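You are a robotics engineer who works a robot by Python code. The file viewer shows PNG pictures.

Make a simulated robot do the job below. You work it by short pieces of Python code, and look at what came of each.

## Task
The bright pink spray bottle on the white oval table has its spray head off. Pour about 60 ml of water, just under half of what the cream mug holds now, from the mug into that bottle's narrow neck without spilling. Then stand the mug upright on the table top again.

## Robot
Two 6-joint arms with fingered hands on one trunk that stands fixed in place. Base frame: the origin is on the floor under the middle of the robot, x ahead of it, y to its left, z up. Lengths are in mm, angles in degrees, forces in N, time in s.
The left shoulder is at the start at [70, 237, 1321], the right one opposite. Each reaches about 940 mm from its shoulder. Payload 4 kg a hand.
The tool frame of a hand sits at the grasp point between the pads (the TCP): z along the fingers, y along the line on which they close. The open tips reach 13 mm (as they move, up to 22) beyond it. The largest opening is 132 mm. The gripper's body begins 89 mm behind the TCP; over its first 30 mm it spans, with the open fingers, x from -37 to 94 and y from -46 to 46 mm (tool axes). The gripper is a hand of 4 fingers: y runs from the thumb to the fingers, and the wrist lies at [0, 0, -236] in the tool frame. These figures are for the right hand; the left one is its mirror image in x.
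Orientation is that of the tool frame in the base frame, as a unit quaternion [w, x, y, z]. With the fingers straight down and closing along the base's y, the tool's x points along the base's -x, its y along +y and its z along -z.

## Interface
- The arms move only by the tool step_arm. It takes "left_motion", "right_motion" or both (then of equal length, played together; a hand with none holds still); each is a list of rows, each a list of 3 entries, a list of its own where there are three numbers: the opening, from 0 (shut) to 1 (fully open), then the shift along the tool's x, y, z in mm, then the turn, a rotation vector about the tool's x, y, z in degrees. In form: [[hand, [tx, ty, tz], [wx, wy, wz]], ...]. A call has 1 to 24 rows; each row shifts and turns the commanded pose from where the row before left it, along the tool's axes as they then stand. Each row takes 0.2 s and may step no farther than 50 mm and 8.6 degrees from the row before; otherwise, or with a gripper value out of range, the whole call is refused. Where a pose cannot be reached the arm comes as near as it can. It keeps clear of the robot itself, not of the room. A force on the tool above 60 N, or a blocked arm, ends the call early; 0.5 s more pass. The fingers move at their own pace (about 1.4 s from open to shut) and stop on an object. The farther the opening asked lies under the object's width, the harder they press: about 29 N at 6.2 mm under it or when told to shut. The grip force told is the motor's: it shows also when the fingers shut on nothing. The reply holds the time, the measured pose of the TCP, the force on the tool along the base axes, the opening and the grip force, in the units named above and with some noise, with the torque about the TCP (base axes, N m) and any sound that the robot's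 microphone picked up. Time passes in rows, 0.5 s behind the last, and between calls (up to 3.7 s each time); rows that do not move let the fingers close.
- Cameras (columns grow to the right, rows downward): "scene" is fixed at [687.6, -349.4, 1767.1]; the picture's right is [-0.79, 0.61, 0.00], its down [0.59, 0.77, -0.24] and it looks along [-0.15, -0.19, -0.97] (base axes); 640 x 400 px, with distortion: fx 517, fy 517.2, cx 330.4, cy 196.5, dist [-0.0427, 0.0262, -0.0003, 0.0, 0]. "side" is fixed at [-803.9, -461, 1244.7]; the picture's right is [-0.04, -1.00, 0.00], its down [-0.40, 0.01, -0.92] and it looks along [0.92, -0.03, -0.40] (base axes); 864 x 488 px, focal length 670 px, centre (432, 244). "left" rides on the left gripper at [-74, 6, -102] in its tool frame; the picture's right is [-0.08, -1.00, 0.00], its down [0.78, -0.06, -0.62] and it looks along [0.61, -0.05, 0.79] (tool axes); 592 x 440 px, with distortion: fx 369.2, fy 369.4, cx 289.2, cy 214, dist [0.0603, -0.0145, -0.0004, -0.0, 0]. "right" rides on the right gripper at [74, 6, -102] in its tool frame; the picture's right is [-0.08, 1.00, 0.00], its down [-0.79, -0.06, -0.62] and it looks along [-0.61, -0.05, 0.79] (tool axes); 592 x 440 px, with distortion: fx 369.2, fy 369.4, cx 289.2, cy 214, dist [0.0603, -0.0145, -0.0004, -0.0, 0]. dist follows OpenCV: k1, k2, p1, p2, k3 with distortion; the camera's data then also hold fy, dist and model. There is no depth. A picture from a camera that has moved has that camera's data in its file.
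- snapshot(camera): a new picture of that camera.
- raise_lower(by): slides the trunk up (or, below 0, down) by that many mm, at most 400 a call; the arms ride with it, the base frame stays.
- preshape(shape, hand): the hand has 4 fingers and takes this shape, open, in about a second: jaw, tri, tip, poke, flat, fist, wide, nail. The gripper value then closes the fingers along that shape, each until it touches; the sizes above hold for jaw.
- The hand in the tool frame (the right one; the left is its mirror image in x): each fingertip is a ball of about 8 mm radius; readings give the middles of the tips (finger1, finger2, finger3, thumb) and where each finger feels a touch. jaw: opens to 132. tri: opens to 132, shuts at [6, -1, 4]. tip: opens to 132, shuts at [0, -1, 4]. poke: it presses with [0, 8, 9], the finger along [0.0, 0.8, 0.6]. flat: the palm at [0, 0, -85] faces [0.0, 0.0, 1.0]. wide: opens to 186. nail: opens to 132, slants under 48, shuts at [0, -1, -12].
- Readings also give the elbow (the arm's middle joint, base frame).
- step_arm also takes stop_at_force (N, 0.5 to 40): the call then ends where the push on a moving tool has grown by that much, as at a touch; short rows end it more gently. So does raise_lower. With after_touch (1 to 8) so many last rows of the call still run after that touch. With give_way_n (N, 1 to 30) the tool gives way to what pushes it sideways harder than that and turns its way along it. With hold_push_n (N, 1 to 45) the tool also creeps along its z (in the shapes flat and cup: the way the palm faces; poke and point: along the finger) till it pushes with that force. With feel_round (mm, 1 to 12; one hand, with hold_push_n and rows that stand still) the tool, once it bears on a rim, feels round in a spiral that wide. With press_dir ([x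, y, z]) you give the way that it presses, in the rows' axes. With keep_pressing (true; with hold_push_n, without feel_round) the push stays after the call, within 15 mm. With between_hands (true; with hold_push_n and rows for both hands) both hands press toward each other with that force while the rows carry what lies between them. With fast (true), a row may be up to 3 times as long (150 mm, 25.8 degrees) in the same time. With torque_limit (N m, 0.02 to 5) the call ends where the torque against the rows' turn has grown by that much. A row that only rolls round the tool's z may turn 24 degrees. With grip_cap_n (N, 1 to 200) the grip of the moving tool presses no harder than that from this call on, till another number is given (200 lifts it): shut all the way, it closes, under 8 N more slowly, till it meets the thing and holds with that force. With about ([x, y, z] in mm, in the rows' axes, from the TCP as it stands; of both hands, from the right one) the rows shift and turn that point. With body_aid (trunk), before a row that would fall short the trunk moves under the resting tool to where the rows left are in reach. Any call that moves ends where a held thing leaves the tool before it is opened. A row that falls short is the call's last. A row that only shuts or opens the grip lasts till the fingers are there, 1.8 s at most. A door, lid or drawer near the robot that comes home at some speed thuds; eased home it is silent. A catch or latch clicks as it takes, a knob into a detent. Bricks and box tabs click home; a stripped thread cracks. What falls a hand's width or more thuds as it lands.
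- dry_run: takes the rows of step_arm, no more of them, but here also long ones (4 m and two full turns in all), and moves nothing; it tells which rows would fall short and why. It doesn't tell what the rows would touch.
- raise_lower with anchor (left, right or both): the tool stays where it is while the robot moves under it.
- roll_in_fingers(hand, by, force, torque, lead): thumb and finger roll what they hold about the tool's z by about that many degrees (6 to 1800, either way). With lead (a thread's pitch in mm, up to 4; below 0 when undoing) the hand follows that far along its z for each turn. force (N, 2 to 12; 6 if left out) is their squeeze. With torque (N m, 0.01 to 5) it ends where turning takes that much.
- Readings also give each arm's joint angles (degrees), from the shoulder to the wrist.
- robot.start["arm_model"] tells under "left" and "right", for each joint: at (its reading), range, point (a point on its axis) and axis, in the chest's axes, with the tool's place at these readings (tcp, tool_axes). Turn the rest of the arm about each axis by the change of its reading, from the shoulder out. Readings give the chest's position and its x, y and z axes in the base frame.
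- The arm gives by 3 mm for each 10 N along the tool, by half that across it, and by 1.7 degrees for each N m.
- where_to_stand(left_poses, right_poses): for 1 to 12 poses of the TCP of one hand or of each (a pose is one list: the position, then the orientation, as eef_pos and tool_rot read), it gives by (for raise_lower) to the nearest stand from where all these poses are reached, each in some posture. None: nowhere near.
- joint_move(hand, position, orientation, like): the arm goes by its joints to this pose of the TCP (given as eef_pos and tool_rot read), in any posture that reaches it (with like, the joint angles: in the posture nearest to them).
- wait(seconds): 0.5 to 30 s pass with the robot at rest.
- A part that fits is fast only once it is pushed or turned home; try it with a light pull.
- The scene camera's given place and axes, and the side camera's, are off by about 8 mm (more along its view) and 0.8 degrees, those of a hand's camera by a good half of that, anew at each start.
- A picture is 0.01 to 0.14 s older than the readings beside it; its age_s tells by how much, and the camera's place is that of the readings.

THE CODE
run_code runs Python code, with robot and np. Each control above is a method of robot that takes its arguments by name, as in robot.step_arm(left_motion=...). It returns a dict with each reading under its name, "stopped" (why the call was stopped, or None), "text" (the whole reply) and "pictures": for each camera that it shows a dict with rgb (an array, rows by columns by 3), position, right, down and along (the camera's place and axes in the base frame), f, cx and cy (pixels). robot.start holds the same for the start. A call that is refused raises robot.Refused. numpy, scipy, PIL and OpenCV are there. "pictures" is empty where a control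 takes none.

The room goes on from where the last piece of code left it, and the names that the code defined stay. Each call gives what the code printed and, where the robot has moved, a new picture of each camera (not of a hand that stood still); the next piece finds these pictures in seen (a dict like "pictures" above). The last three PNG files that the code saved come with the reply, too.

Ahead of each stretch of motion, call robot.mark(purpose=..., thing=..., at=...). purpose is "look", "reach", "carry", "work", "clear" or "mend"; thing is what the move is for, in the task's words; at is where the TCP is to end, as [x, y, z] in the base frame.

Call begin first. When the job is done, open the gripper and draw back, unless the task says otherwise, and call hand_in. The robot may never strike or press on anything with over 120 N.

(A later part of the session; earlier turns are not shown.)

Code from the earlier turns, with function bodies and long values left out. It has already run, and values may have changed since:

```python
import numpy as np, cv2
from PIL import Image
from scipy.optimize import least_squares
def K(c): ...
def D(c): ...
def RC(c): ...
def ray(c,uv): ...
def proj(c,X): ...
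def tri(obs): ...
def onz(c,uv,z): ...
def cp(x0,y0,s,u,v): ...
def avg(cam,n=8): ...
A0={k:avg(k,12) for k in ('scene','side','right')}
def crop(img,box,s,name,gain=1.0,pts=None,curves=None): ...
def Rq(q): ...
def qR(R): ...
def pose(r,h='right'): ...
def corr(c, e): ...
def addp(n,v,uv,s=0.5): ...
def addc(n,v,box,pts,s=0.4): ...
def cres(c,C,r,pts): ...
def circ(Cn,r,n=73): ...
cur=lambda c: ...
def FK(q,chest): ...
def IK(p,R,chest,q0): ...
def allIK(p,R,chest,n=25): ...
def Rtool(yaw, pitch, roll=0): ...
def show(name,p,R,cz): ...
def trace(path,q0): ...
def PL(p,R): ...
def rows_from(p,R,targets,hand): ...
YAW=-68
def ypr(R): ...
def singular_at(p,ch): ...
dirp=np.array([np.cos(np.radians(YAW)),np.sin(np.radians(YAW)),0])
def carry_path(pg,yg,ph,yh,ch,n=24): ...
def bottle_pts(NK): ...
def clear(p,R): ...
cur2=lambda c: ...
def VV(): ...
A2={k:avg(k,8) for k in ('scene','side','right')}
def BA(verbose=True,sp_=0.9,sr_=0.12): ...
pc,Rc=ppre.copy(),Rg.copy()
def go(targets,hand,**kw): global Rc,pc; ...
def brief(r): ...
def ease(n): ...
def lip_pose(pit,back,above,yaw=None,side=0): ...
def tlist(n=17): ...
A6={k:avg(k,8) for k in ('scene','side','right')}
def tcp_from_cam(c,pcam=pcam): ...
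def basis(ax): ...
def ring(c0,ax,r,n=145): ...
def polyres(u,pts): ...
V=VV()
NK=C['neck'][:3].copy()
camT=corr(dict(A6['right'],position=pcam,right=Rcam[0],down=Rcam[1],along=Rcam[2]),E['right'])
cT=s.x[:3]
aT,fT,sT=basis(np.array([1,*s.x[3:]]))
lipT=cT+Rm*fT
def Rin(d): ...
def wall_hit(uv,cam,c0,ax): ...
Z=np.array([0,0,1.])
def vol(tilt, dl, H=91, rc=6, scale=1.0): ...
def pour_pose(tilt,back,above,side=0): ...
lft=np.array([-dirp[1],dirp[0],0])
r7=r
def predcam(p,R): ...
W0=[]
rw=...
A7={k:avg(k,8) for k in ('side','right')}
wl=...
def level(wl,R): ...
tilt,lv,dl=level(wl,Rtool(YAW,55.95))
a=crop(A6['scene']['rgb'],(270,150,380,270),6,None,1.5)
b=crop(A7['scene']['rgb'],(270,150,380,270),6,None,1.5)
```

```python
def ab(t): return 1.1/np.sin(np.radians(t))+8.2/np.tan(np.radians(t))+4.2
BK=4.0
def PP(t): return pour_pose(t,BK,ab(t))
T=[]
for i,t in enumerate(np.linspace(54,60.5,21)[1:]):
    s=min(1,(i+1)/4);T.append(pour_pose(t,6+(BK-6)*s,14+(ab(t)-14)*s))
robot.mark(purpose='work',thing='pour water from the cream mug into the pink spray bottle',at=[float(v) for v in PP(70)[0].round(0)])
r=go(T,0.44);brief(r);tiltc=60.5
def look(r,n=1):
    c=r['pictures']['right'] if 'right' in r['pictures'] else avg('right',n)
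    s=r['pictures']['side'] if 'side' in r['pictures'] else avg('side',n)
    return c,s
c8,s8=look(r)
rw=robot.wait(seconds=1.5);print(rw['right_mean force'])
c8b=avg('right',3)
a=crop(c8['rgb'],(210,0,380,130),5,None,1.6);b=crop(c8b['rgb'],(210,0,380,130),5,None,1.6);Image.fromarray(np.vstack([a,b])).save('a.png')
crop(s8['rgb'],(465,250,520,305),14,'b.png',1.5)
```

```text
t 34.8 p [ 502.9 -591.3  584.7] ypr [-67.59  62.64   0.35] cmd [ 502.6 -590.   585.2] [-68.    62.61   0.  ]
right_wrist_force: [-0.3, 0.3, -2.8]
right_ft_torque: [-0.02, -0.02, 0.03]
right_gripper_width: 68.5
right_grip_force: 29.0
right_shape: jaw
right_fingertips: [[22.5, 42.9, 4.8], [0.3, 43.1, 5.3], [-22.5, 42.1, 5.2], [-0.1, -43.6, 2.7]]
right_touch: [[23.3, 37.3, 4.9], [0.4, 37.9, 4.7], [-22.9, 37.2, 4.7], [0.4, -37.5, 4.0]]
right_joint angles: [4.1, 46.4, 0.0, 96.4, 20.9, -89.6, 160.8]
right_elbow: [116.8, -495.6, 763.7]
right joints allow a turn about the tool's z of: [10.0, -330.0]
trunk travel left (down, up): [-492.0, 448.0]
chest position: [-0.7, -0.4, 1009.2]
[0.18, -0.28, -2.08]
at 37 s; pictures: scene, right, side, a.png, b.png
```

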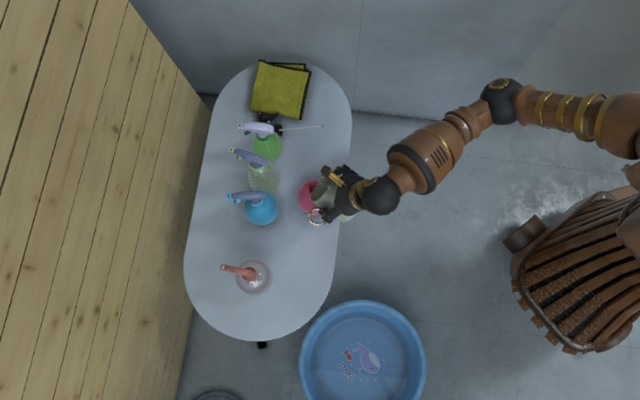

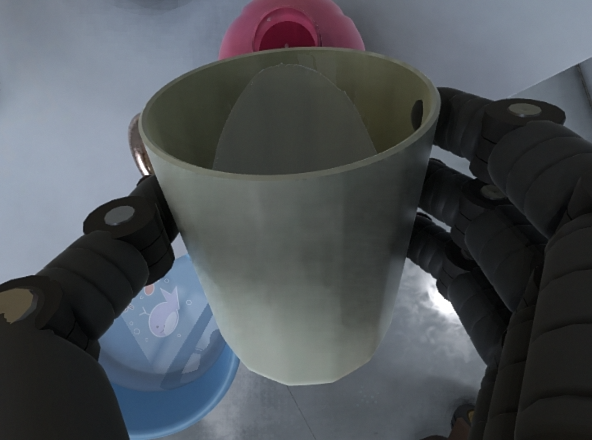

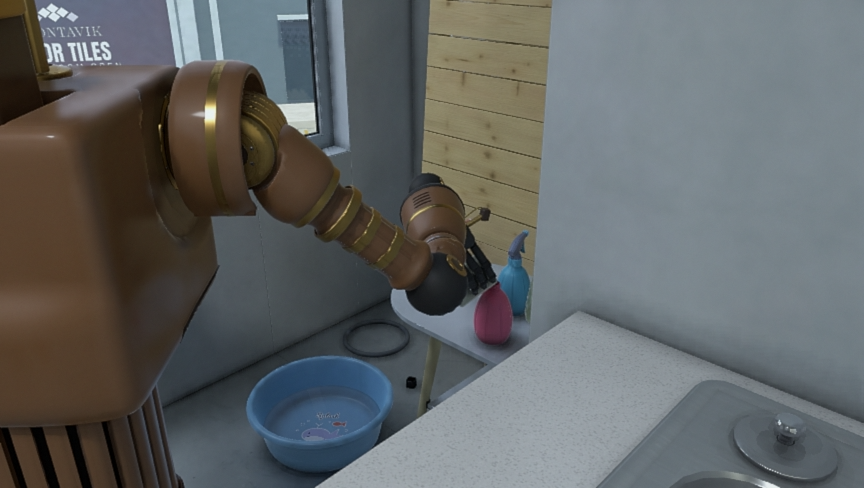

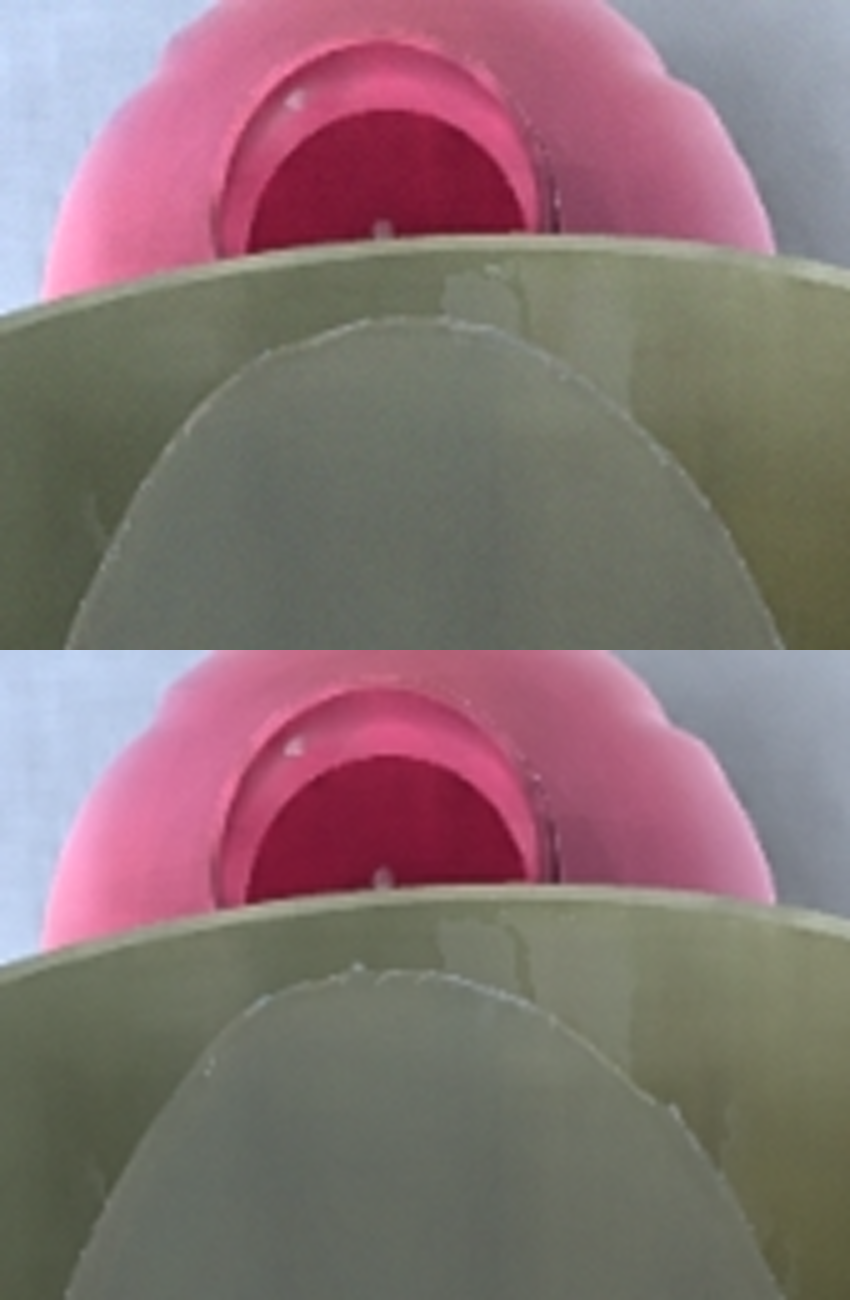

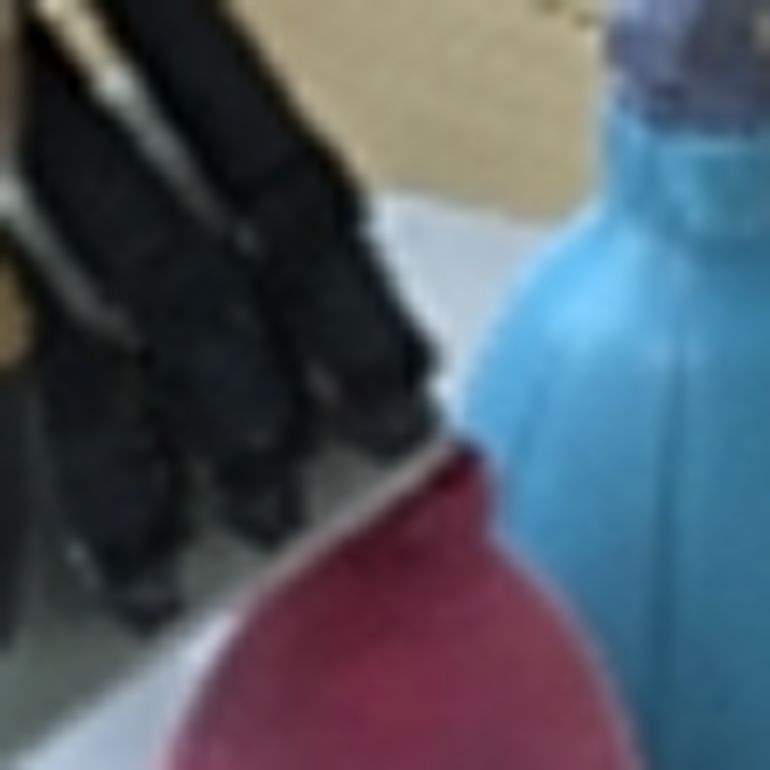

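```python
T=[PP(t) for t in np.linspace(60.5,65,25)[1:]]
r=go(T,0.44);brief(r);tiltc=65
c9,s9=look(r);r9=r
a=crop(c9['rgb'],(210,0,380,130),6,'a.png',1.6,curves=[proj(predcam(pc,Rc),circ(NK,12.2))])
crop(s9['rgb'],(440,250,540,370),8,'b.png',1.5)
```

```text
t 41.7 p [ 503.7 -591.9  587.4] ypr [-67.62  67.12   0.24] cmd [ 503.2 -591.5  588.2] [-68.    67.11   0.  ]
right_wrist_force: [0.4, 0.5, -2.9]
right_ft_torque: [-0.05, -0.02, 0.0]
right_gripper_width: 68.5
right_grip_force: 28.9
right_shape: jaw
right_fingertips: [[22.5, 42.9, 4.8], [0.3, 43.1, 5.3], [-22.5, 42.1, 5.2], [-0.1, -43.6, 2.7]]
right_touch: [[22.7, 38.5, 4.5], [0.0, 37.7, 4.6], [-23.0, 37.1, 4.6], [-0.9, -38.1, 4.3]]
right_joint angles: [6.1, 47.7, 0.0, 94.3, 26.6, -91.0, 159.2]
right_elbow: [129.4, -504.6, 773.4]
right joints allow a turn about the tool's z of: [10.0, -330.0]
trunk travel left (down, up): [-492.0, 448.0]
chest position: [-0.6, -0.4, 1009.2]
at 42 s; pictures: scene, right, side, a.png, b.png
```

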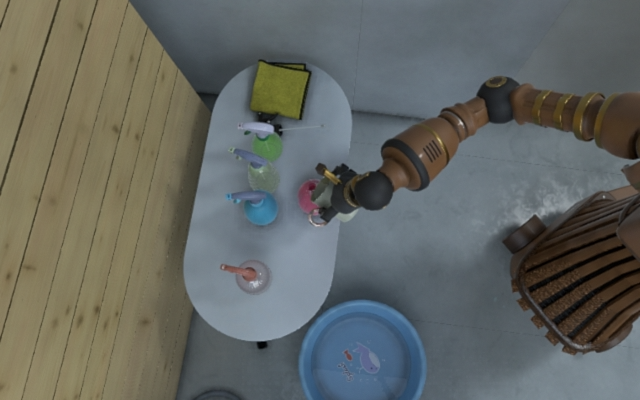

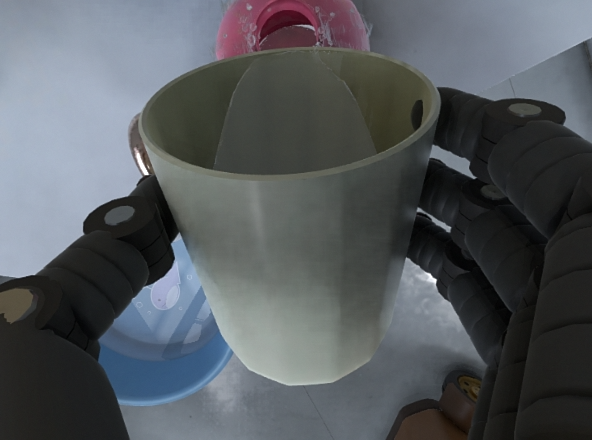

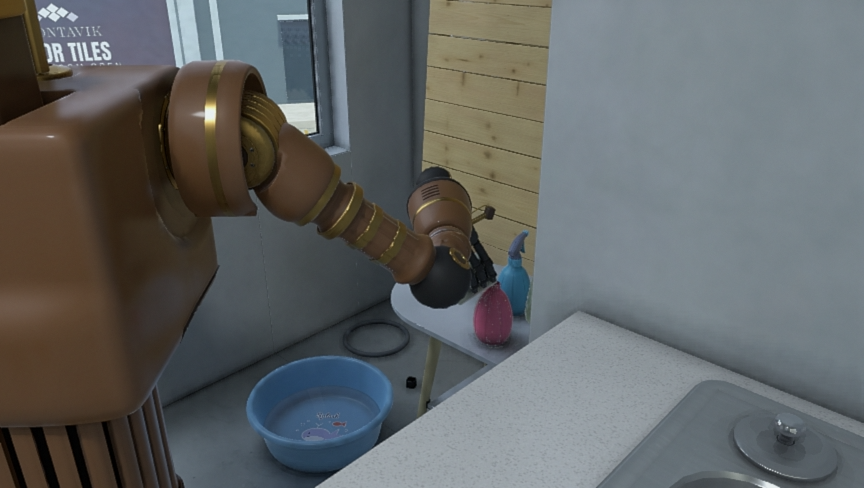

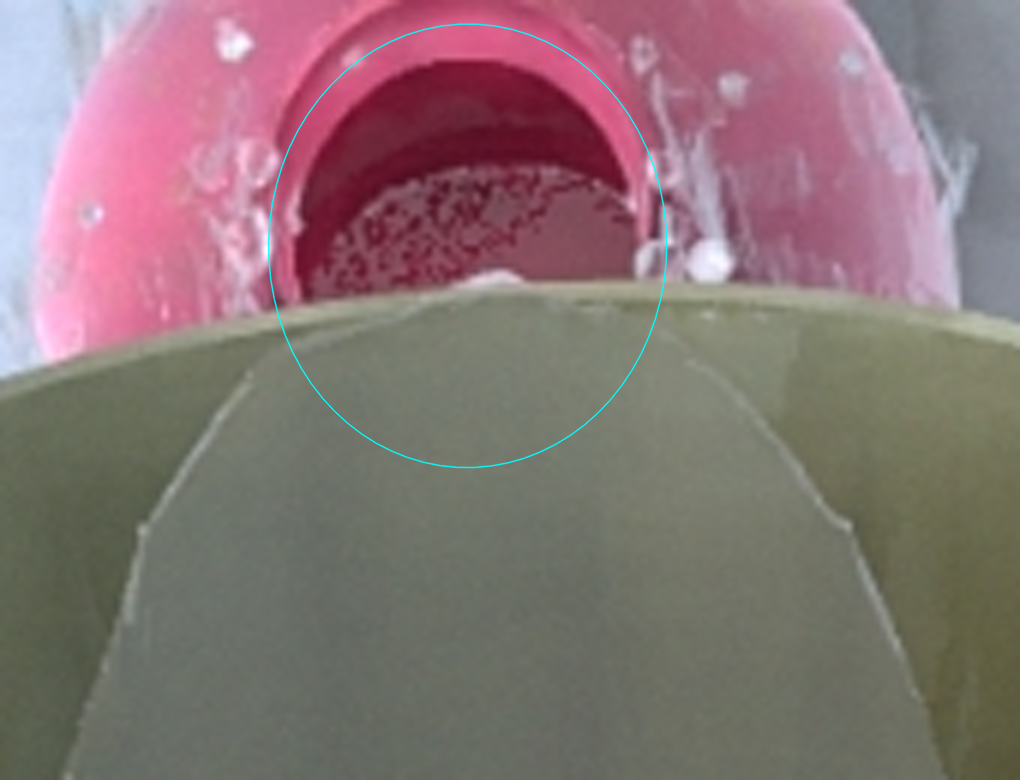

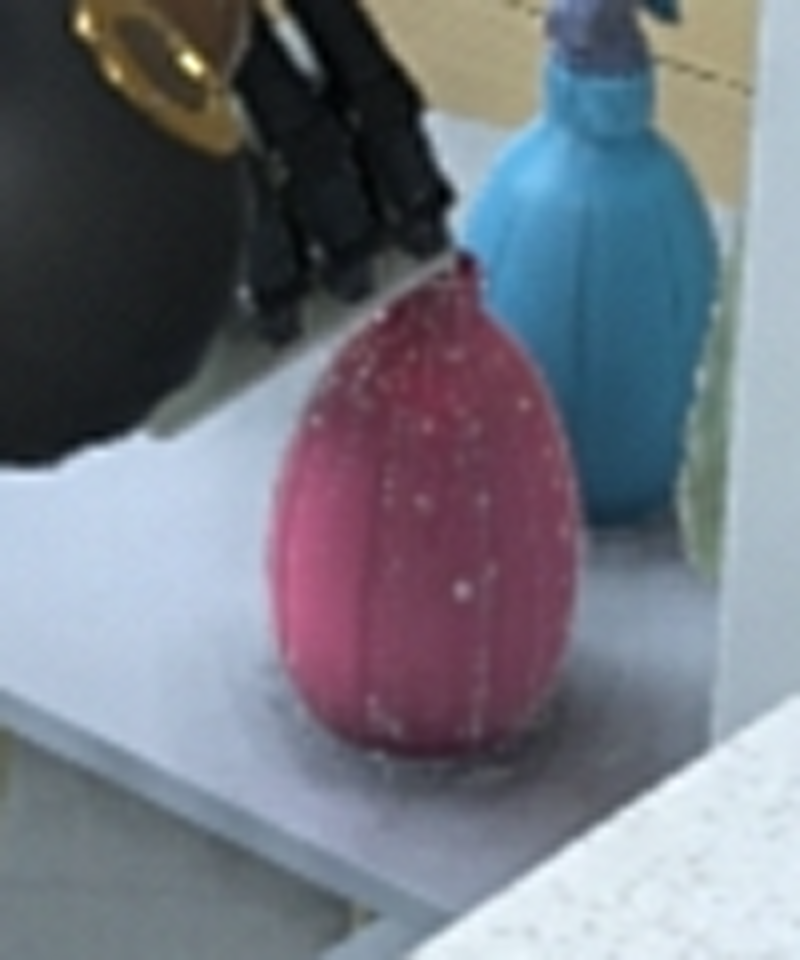

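```python
crop(r9['pictures']['right']['rgb'],(200,0,390,90),7,'a.png',1.7)
crop(r9['pictures']['scene']['rgb'],(285,165,345,235),14,'b.png',1.5)
crop(r9['pictures']['side']['rgb'],(465,270,525,355),12,'c.png',1.8)
print(r9['text'][-200:])
```

```text
Traceback (most recent call last):
  File "code43", line 2, in <module>
    crop(r9['pictures']['right']['rgb'],(200,0,390,90),7,'a.png',1.7)
         ~~~~~~~~~~~~~~^^^^^^^^^
KeyError: 'right'
at 42 s; pictures: none, as the robot has not moved
```

```python
crop(c9['rgb'],(200,0,390,90),7,'a.png',1.7)
crop(seen['scene']['rgb'],(285,165,345,235),14,'b.png',1.5)
crop(seen['side']['rgb'],(465,270,525,355),12,'c.png',1.8)
print(r9['text'][-200:]);print({k:v['age_s'] for k,v in seen.items()})
```

```text
the tool's z of: [10.0, -330.0]
trunk travel left (down, up): [-492.0, 448.0]
chest position: [-0.6, -0.4, 1009.2]
chest axes: [[1.0, 0.0002, -0.0005], [-0.0002, 1.0, 0.0004], [0.0005, -0.0004, 1.0]]
{'scene': 0.039, 'right': 0.042, 'left': 0.04, 'side': 0.027}
at 42 s; pictures: a.png, b.png, c.png
```

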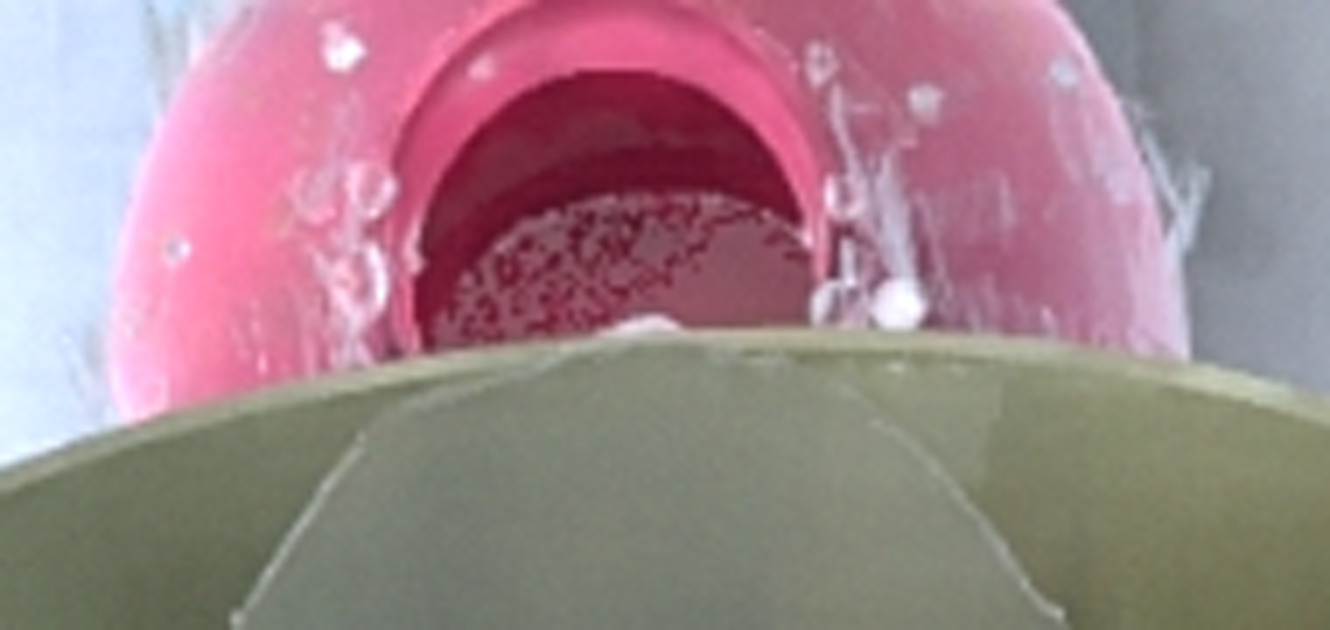

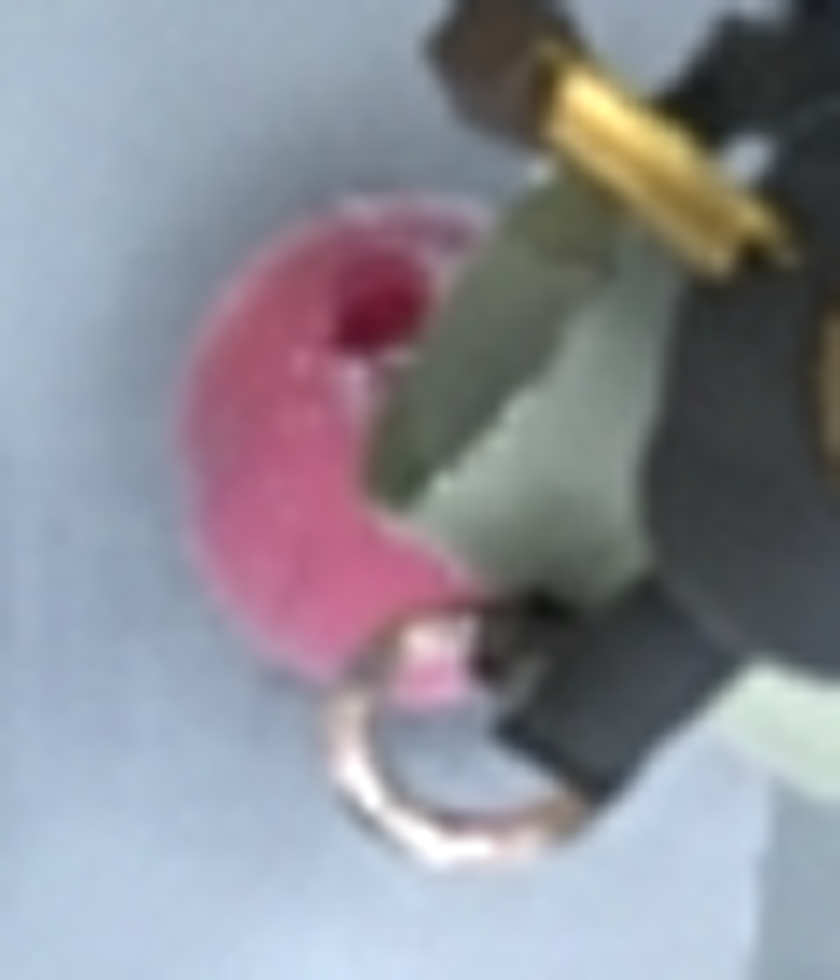

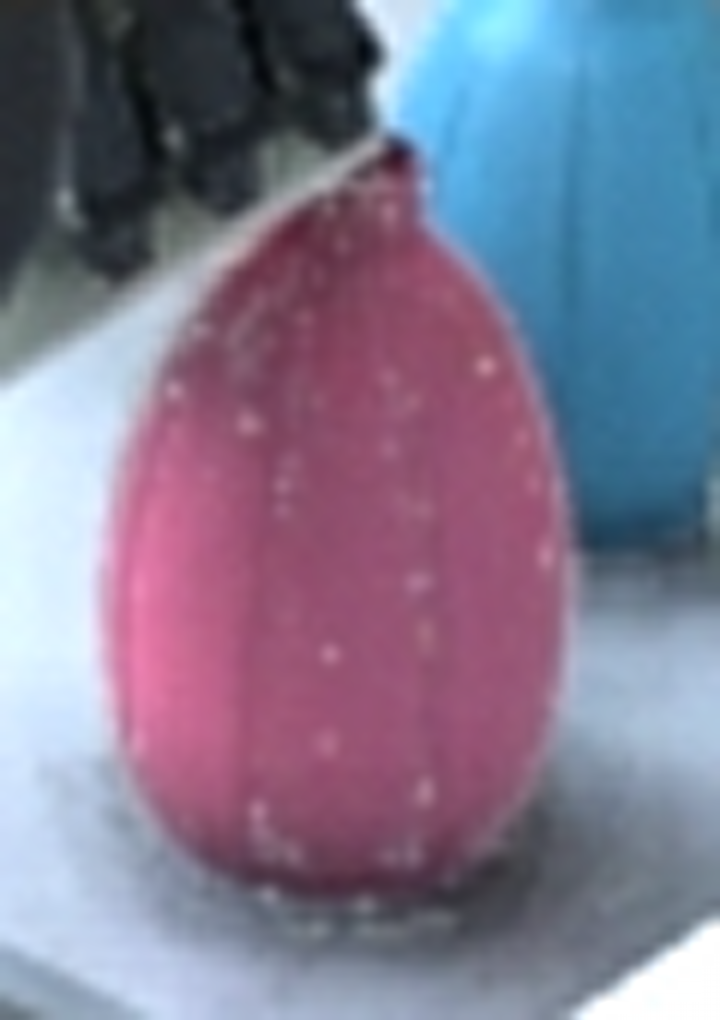

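```python
def neck_rel(pts,R,hfix=None):
    # neck centre from rim pixels; returns back, side, above of the lip
    cam=predcam(np.zeros(3),R);L=R@lipT
    def f(x):
        h=x[2] if hfix is None else hfix
        Cn=L+x[0]*dirp-x[1]*lft-[0,0,h];return np.r_[polyres(proj(cam,circ(Cn,12.2)),pts),(x[2]-10)/20]
    s=least_squares(f,[4,0,10]);return s.x.round(2),np.abs(s.fun).max().round(2)
p7=np.array([cp(220,0,8,*p) for p in [(290,380),(305,250),(360,160),(440,110),(550,85),(660,125),(750,205),(800,330)]])
print('54',neck_rel(p7,Rtool(YAW,55.95)),neck_rel(p7,Rtool(YAW,55.95),14))
p8=np.array([cp(210,0,5,*p) for p in [(215,230),(228,140),(280,72),(380,38),(470,62),(525,120),(553,210)]])
print('60.5',neck_rel(p8,Rtool(YAW,62.6)),neck_rel(p8,Rtool(YAW,62.6),10))
p9=np.array([cp(200,0,7,*p) for p in [(385,260),(392,165),(430,85),(490,25),(720,15),(785,70),(830,150)]])
print('65',neck_rel(p9,Rtool(YAW,67.1)),neck_rel(p9,Rtool(YAW,67.1),9))
for rr in (r7,r9):
    p,R=pose(rr);l=p+R@lipT-NK;print(-l@dirp,l@lft,l[2])
a=crop(c8['rgb'],(260,25,320,65),16,None,1.8);b=crop(c9['rgb'],(260,25,320,65),16,None,1.8);Image.fromarray(np.vstack([a,b])).save('a.png')
crop(seen['right']['rgb'],(200,0,390,90),7,'b.png',1.7)
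for H,rc_ in ((73,6),(80,6),(90,6),(90,20),(93,3)):print(H,rc_,[round(vol(t,d,H,rc_),1) for t,d in ((0,59.3),(36.9,31.3),(53.8,15.5),(60.5,4.6),(65,-2))])
```

```text
54 (array([ 6.48, -0.39, 13.28]), np.float64(0.88)) (array([ 6.82, -0.41, 10.  ]), np.float64(0.89))
60.5 (array([ 2.74, -0.46,  5.03]), np.float64(0.45)) (array([ 4.45, -0.61, 10.  ]), np.float64(1.33))
65 (array([ 6.37, -0.  , 11.  ]), np.float64(0.28)) (array([ 5.79,  0.07, 10.  ]), np.float64(0.61))
5.148621919716346 0.20544888350757773 14.126248584664836
3.4609931671995713 0.45789037192416 8.433705479567607
73 6 [53.4, 60.8, 58.2, 61.4, 58.2]
80 6 [81.2, 85.4, 76.0, 77.2, 71.9]
90 6 [120.5, 123.9, 105.3, 102.8, 94.0]
90 20 [105.5, 109.7, 95.4, 93.9, 85.9]
93 3 [133.4, 136.9, 115.7, 112.0, 101.9]
at 42 s; pictures: a.png, b.png
```

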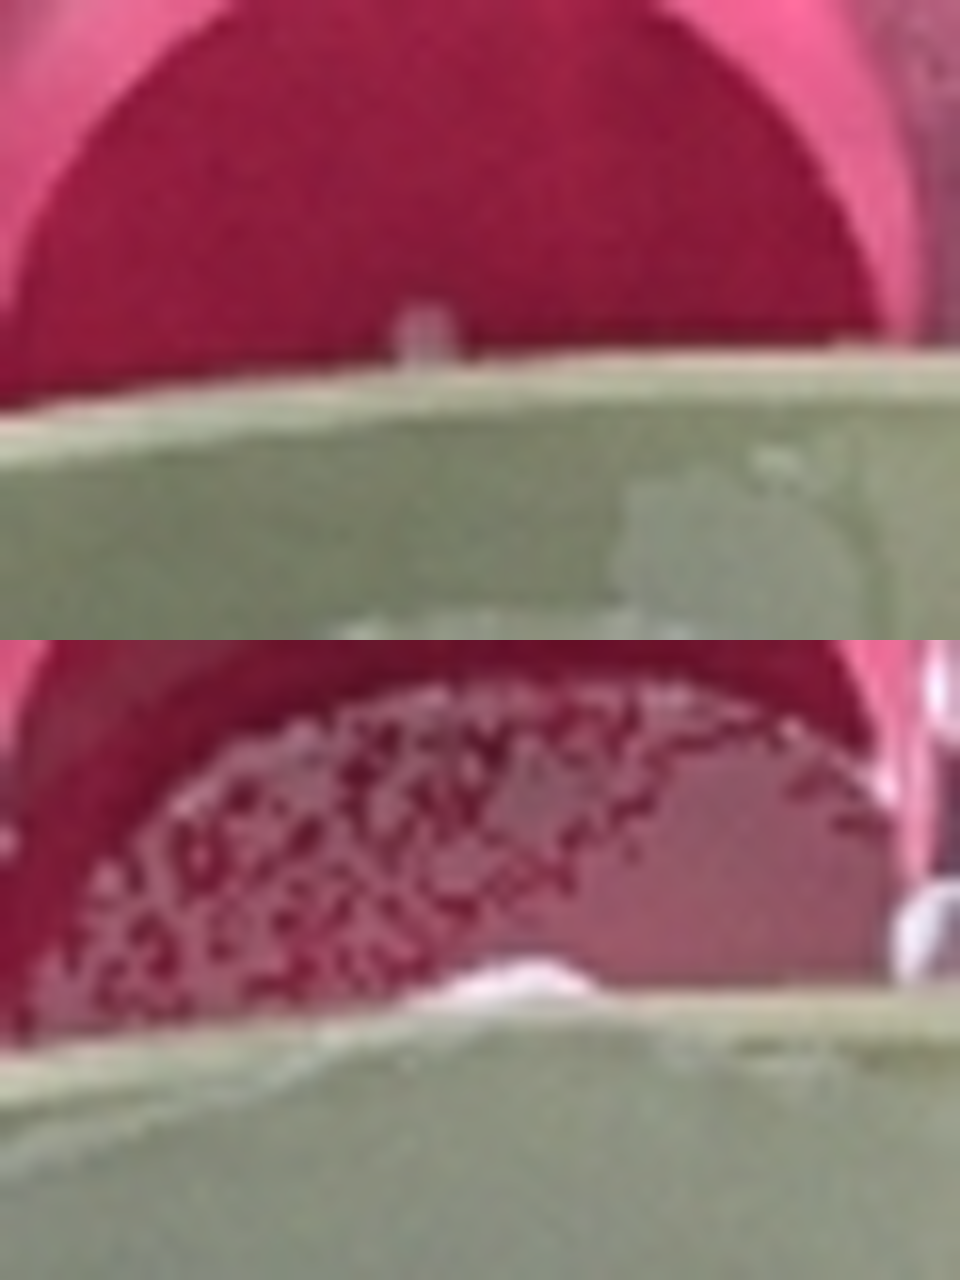

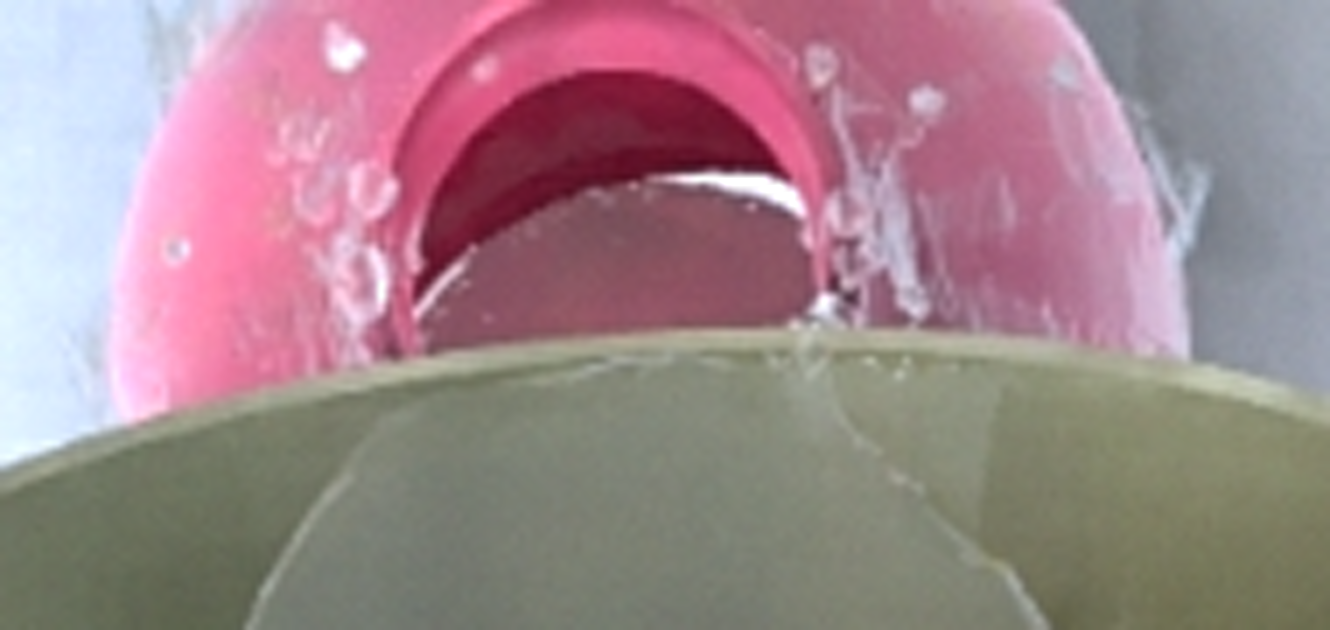

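```python
cs=[robot.snapshot(camera='right') for i in range(3)]
print([c['text'] for c in cs],[c['pictures']['right']['age_s'] for c in cs])
Image.fromarray(np.vstack([crop(c['pictures']['right']['rgb'],(200,0,390,80),6,None,1.7) for c in (cs[0],cs[2])])).save('a.png')
sd9=avg('side',8);crop(sd9['rgb'],(460,270,530,360),11,'b.png',1.8)
```

```text
['taken', 'taken', 'taken'] [0.053, 0.056, 0.028]
at 47 s; pictures: a.png, b.png
```

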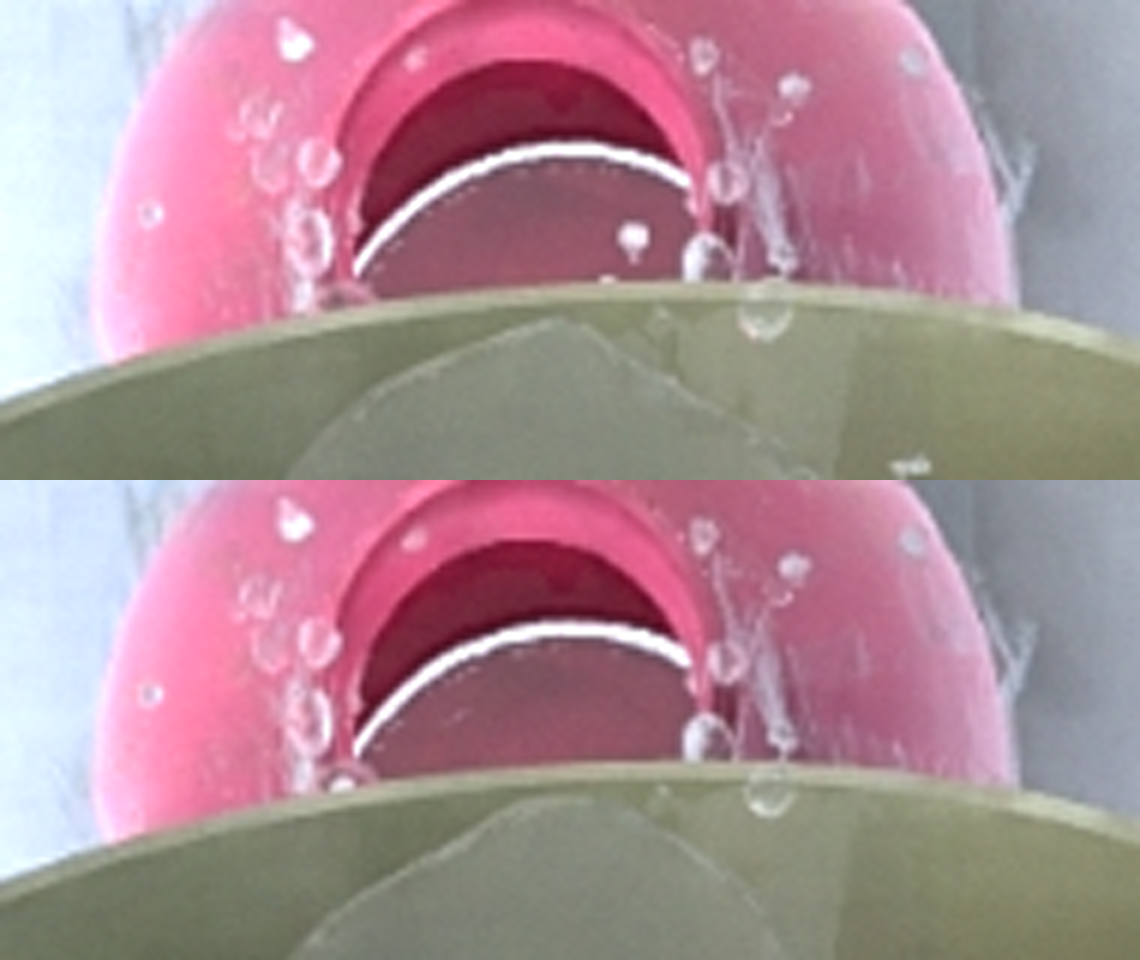

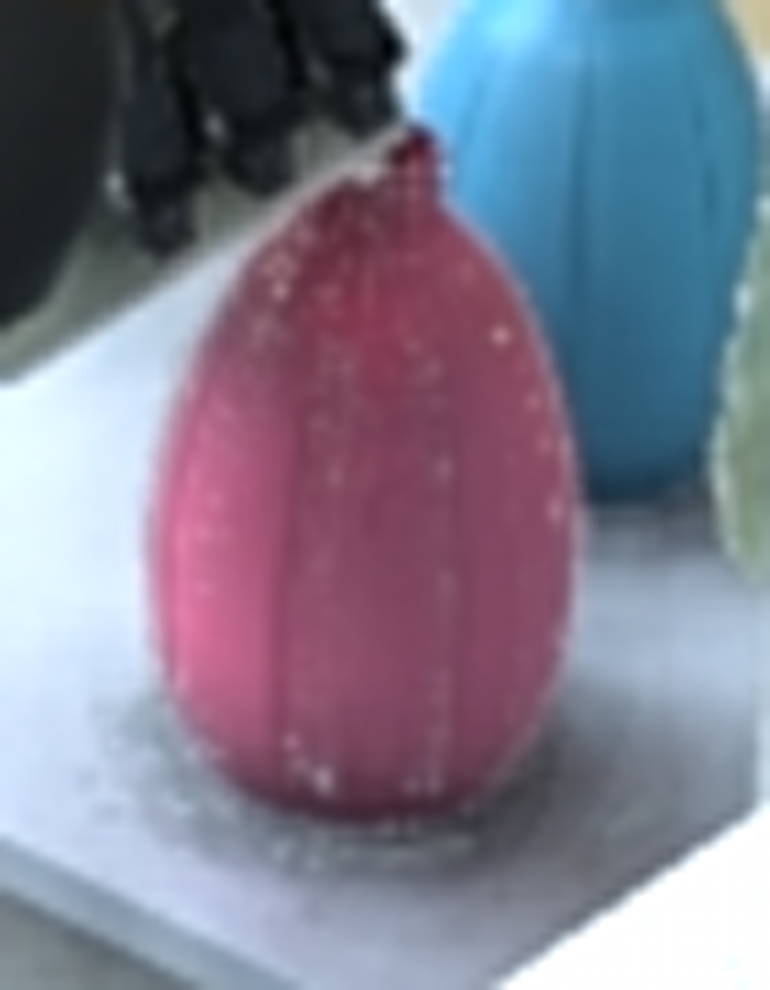

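```python
robot.mark(purpose='mend',thing='stop the dribble from the cream mug',at=[float(v) for v in pour_pose(58,0,13)[0].round(0)])
T=[pour_pose(63,2,10.5),pour_pose(60.5,0.5,12),pour_pose(58.5,0,13),pour_pose(58,0,13.2)]
r=go(T,0.44);brief(r);tiltc=58
W1=[robot.wait(seconds=3)['right_mean force'] for i in range(2)];print(W1)
A10={k:avg(k,6) for k in ('right','side','scene')}
crop(A10['right']['rgb'],(200,0,390,150),6,'a.png',1.7)
crop(A10['side']['rgb'],(450,270,530,365),11,'b.png',1.8)
crop(A10['scene']['rgb'],(280,160,350,240),12,'c.png',1.5)
```

```text
t 48.4 p [ 503.2 -593.6  586.1] ypr [-67.66  60.17   0.15] cmd [ 503.8 -593.   586.1] [-68.    60.11  -0.  ]
right_wrist_force: [0.1, 0.4, -1.6]
right_ft_torque: [-0.04, -0.02, -0.01]
right_gripper_width: 68.5
right_grip_force: 29.4
right_shape: jaw
right_fingertips: [[22.5, 42.9, 4.8], [0.3, 43.1, 5.3], [-22.5, 42.1, 5.2], [-0.1, -43.6, 2.7]]
right_touch: [[22.6, 38.7, 4.4], [-0.4, 36.8, 5.0], [-23.3, 36.9, 5.6], [0.5, -37.3, 4.1]]
right_joint angles: [3.7, 45.6, 0.0, 97.2, 17.7, -89.2, 161.1]
right_elbow: [117.1, -498.8, 760.4]
right joints allow a turn about the tool's z of: [10.0, -330.0]
trunk travel left (down, up): [-492.0, 448.0]
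chest position: [-0.6, -0.3, 1009.2]
[[0.11, -0.04, -1.9], [0.06, 0.01, -1.86]]
at 55 s; pictures: scene, right, side, a.png, b.png, c.png
```

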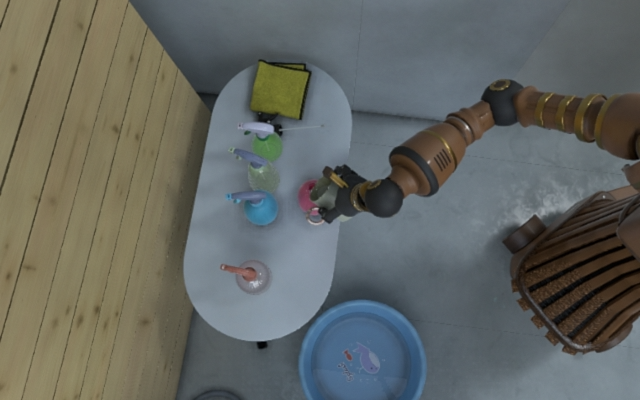

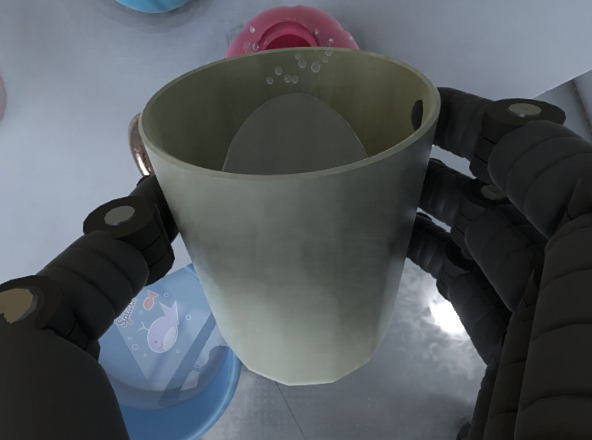

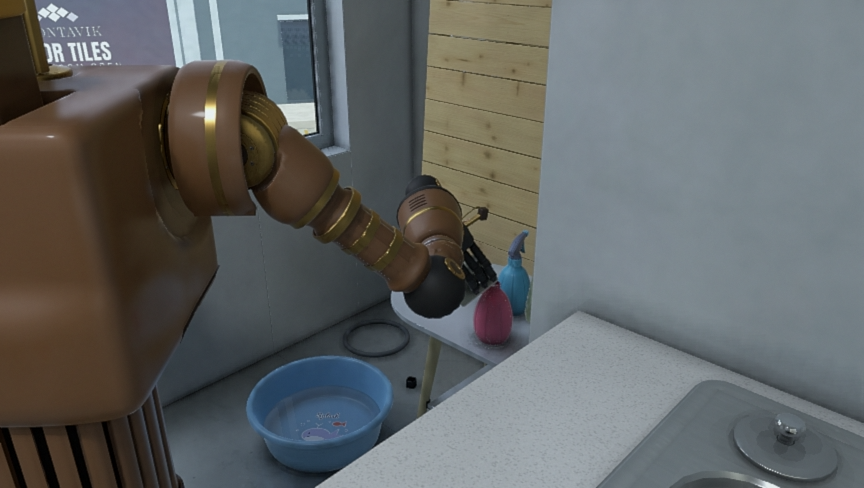

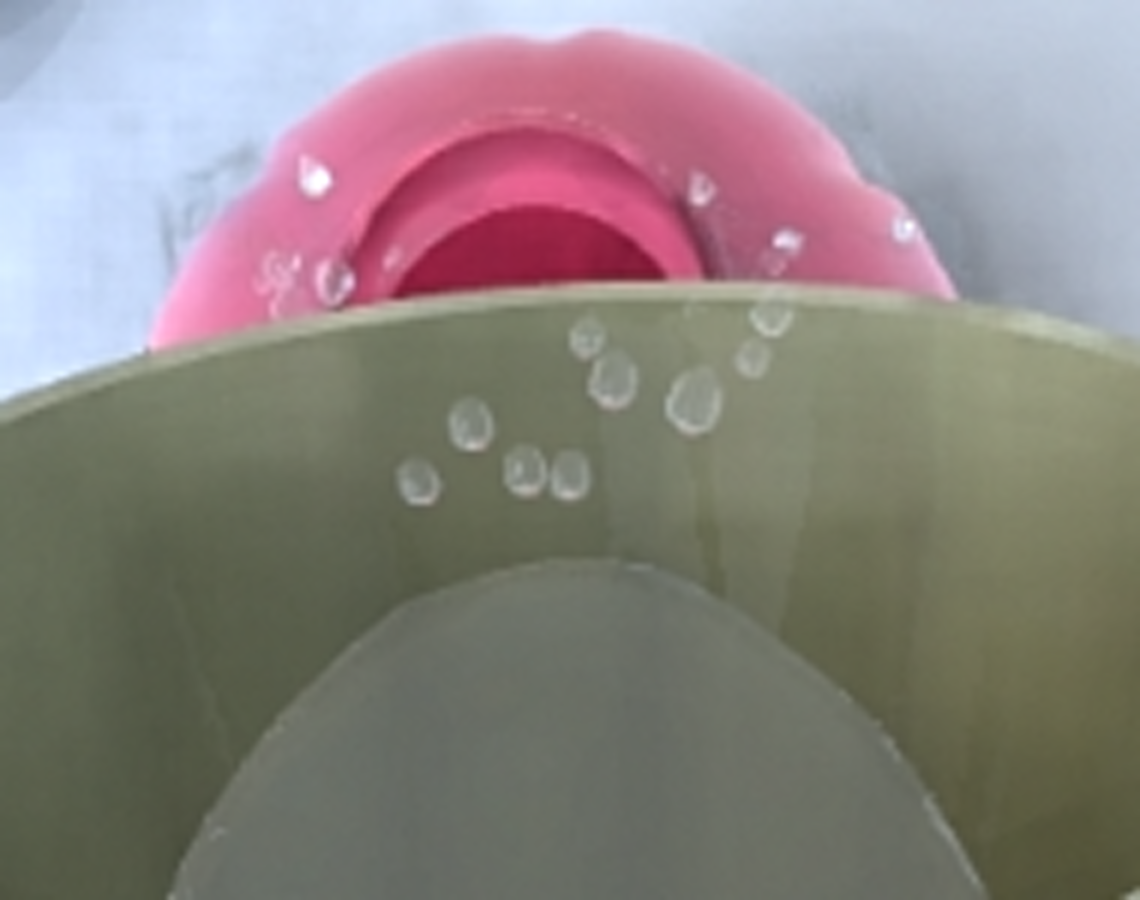

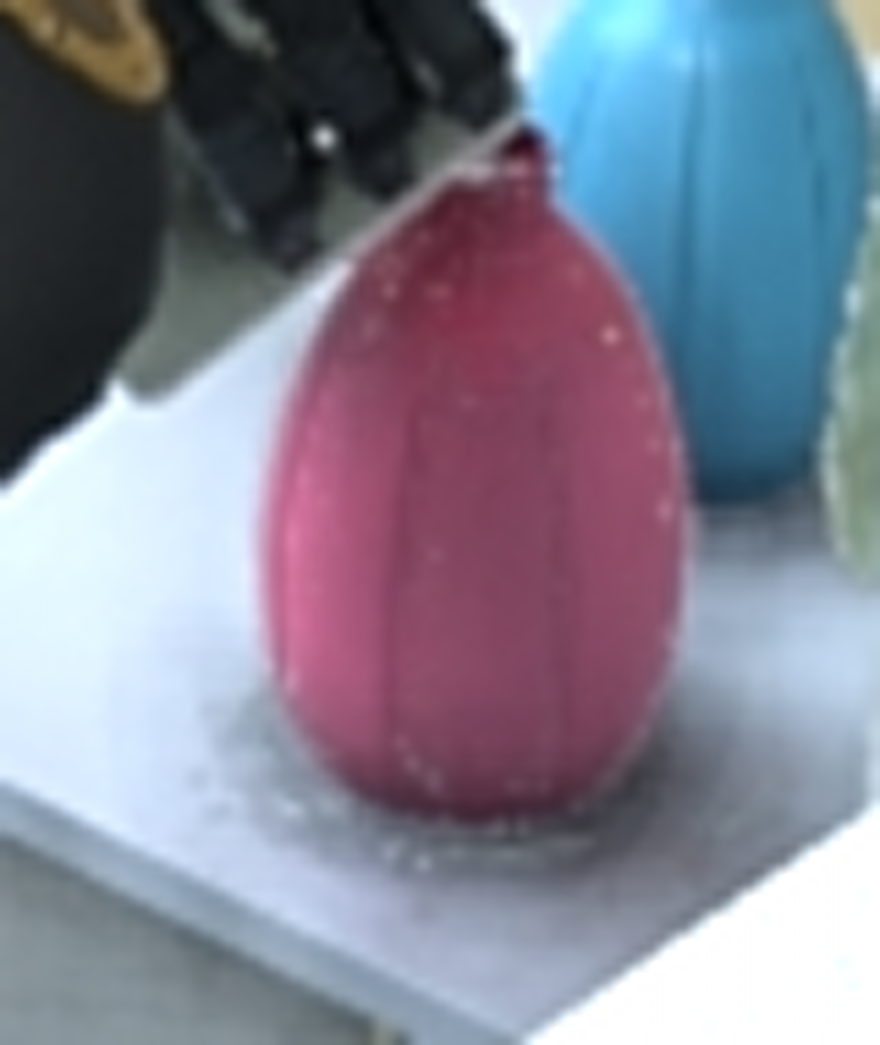

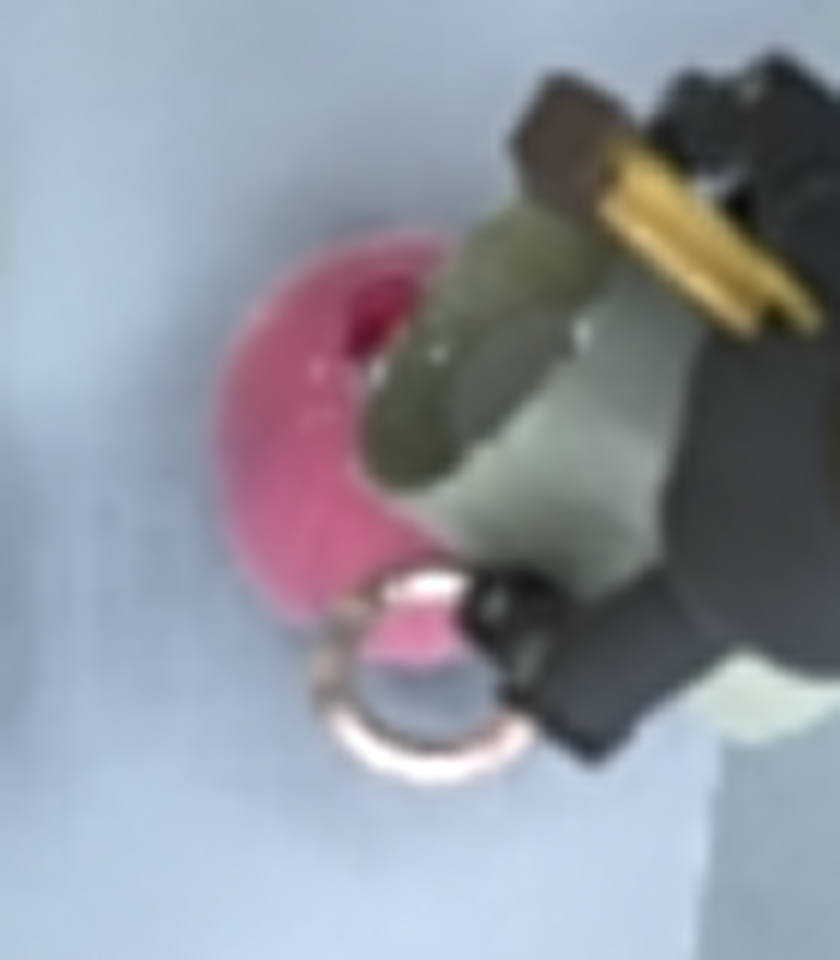

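```python
sdn=avg('side',24)
a=crop(A7['side']['rgb'],(460,315,530,365),9,None,1.8);b=crop(sdn['rgb'],(460,315,530,365),9,None,1.8,curves=None)
dif=128+6*(sdn['rgb']*np.mean(A7['side']['rgb'][380:420,620:680])/np.mean(sdn['rgb'][380:420,620:680])-A7['side']['rgb'])
c=crop(dif,(460,315,530,365),9,None,1.0,curves=[proj(V['side'],circ([NK[0],NK[1],413],rr)) for rr in (40,60)])
d_=crop(dif,(460,315,530,365),9,None,1.0)
Image.fromarray(np.vstack([np.hstack([a,b]),np.hstack([c,d_])])).save('a.png')
cam9=predcam(*PP(65));cam9['position']=cam9['position']-1.8*dirp
for nm,pts in (('c9',[cp(200,0,7,*p) for p in [(660,192),(430,320),(810,240),(520,230)]]),('seen',[cp(200,0,7,*p) for p in [(690,178),(415,315),(805,210),(520,220)]]),('late',[cp(200,0,6,*p) for p in [(565,148),(355,270),(690,185),(450,182)]])):
    for z in (416,422):
        q=onz(cam9,pts,z);print(nm,z,np.linalg.norm(q[:,:2]-NK[:2],axis=1).round(1))
crop(A2['right']['rgb'],(440,0,540,220),5,'b.png',1.4,curves=[proj(V['r2'],circ([NK[0],NK[1],z],rr)) for z,rr in ((413,27),(420,34),(430,39.5),(445,43.5))])
crop(A0['side']['rgb'],(465,315,520,355),18,'c.png',1.6,curves=[proj(V['side'],circ([NK[0],NK[1],z],rr)) for z,rr in ((413,27),(420,34),(430,39.5),(445,43.5))])
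```

```text
c9 416 [30.  30.4 29.4 30.5]
c9 422 [28.8 29.3 28.4 29.3]
seen 416 [31.3 31.9 31.5 31.3]
seen 422 [30.1 30.8 30.5 30.1]
late 416 [31.7 31.9 31.1 31.6]
late 422 [30.5 30.8 30.  30.4]
at 55 s; pictures: a.png, b.png, c.png
```

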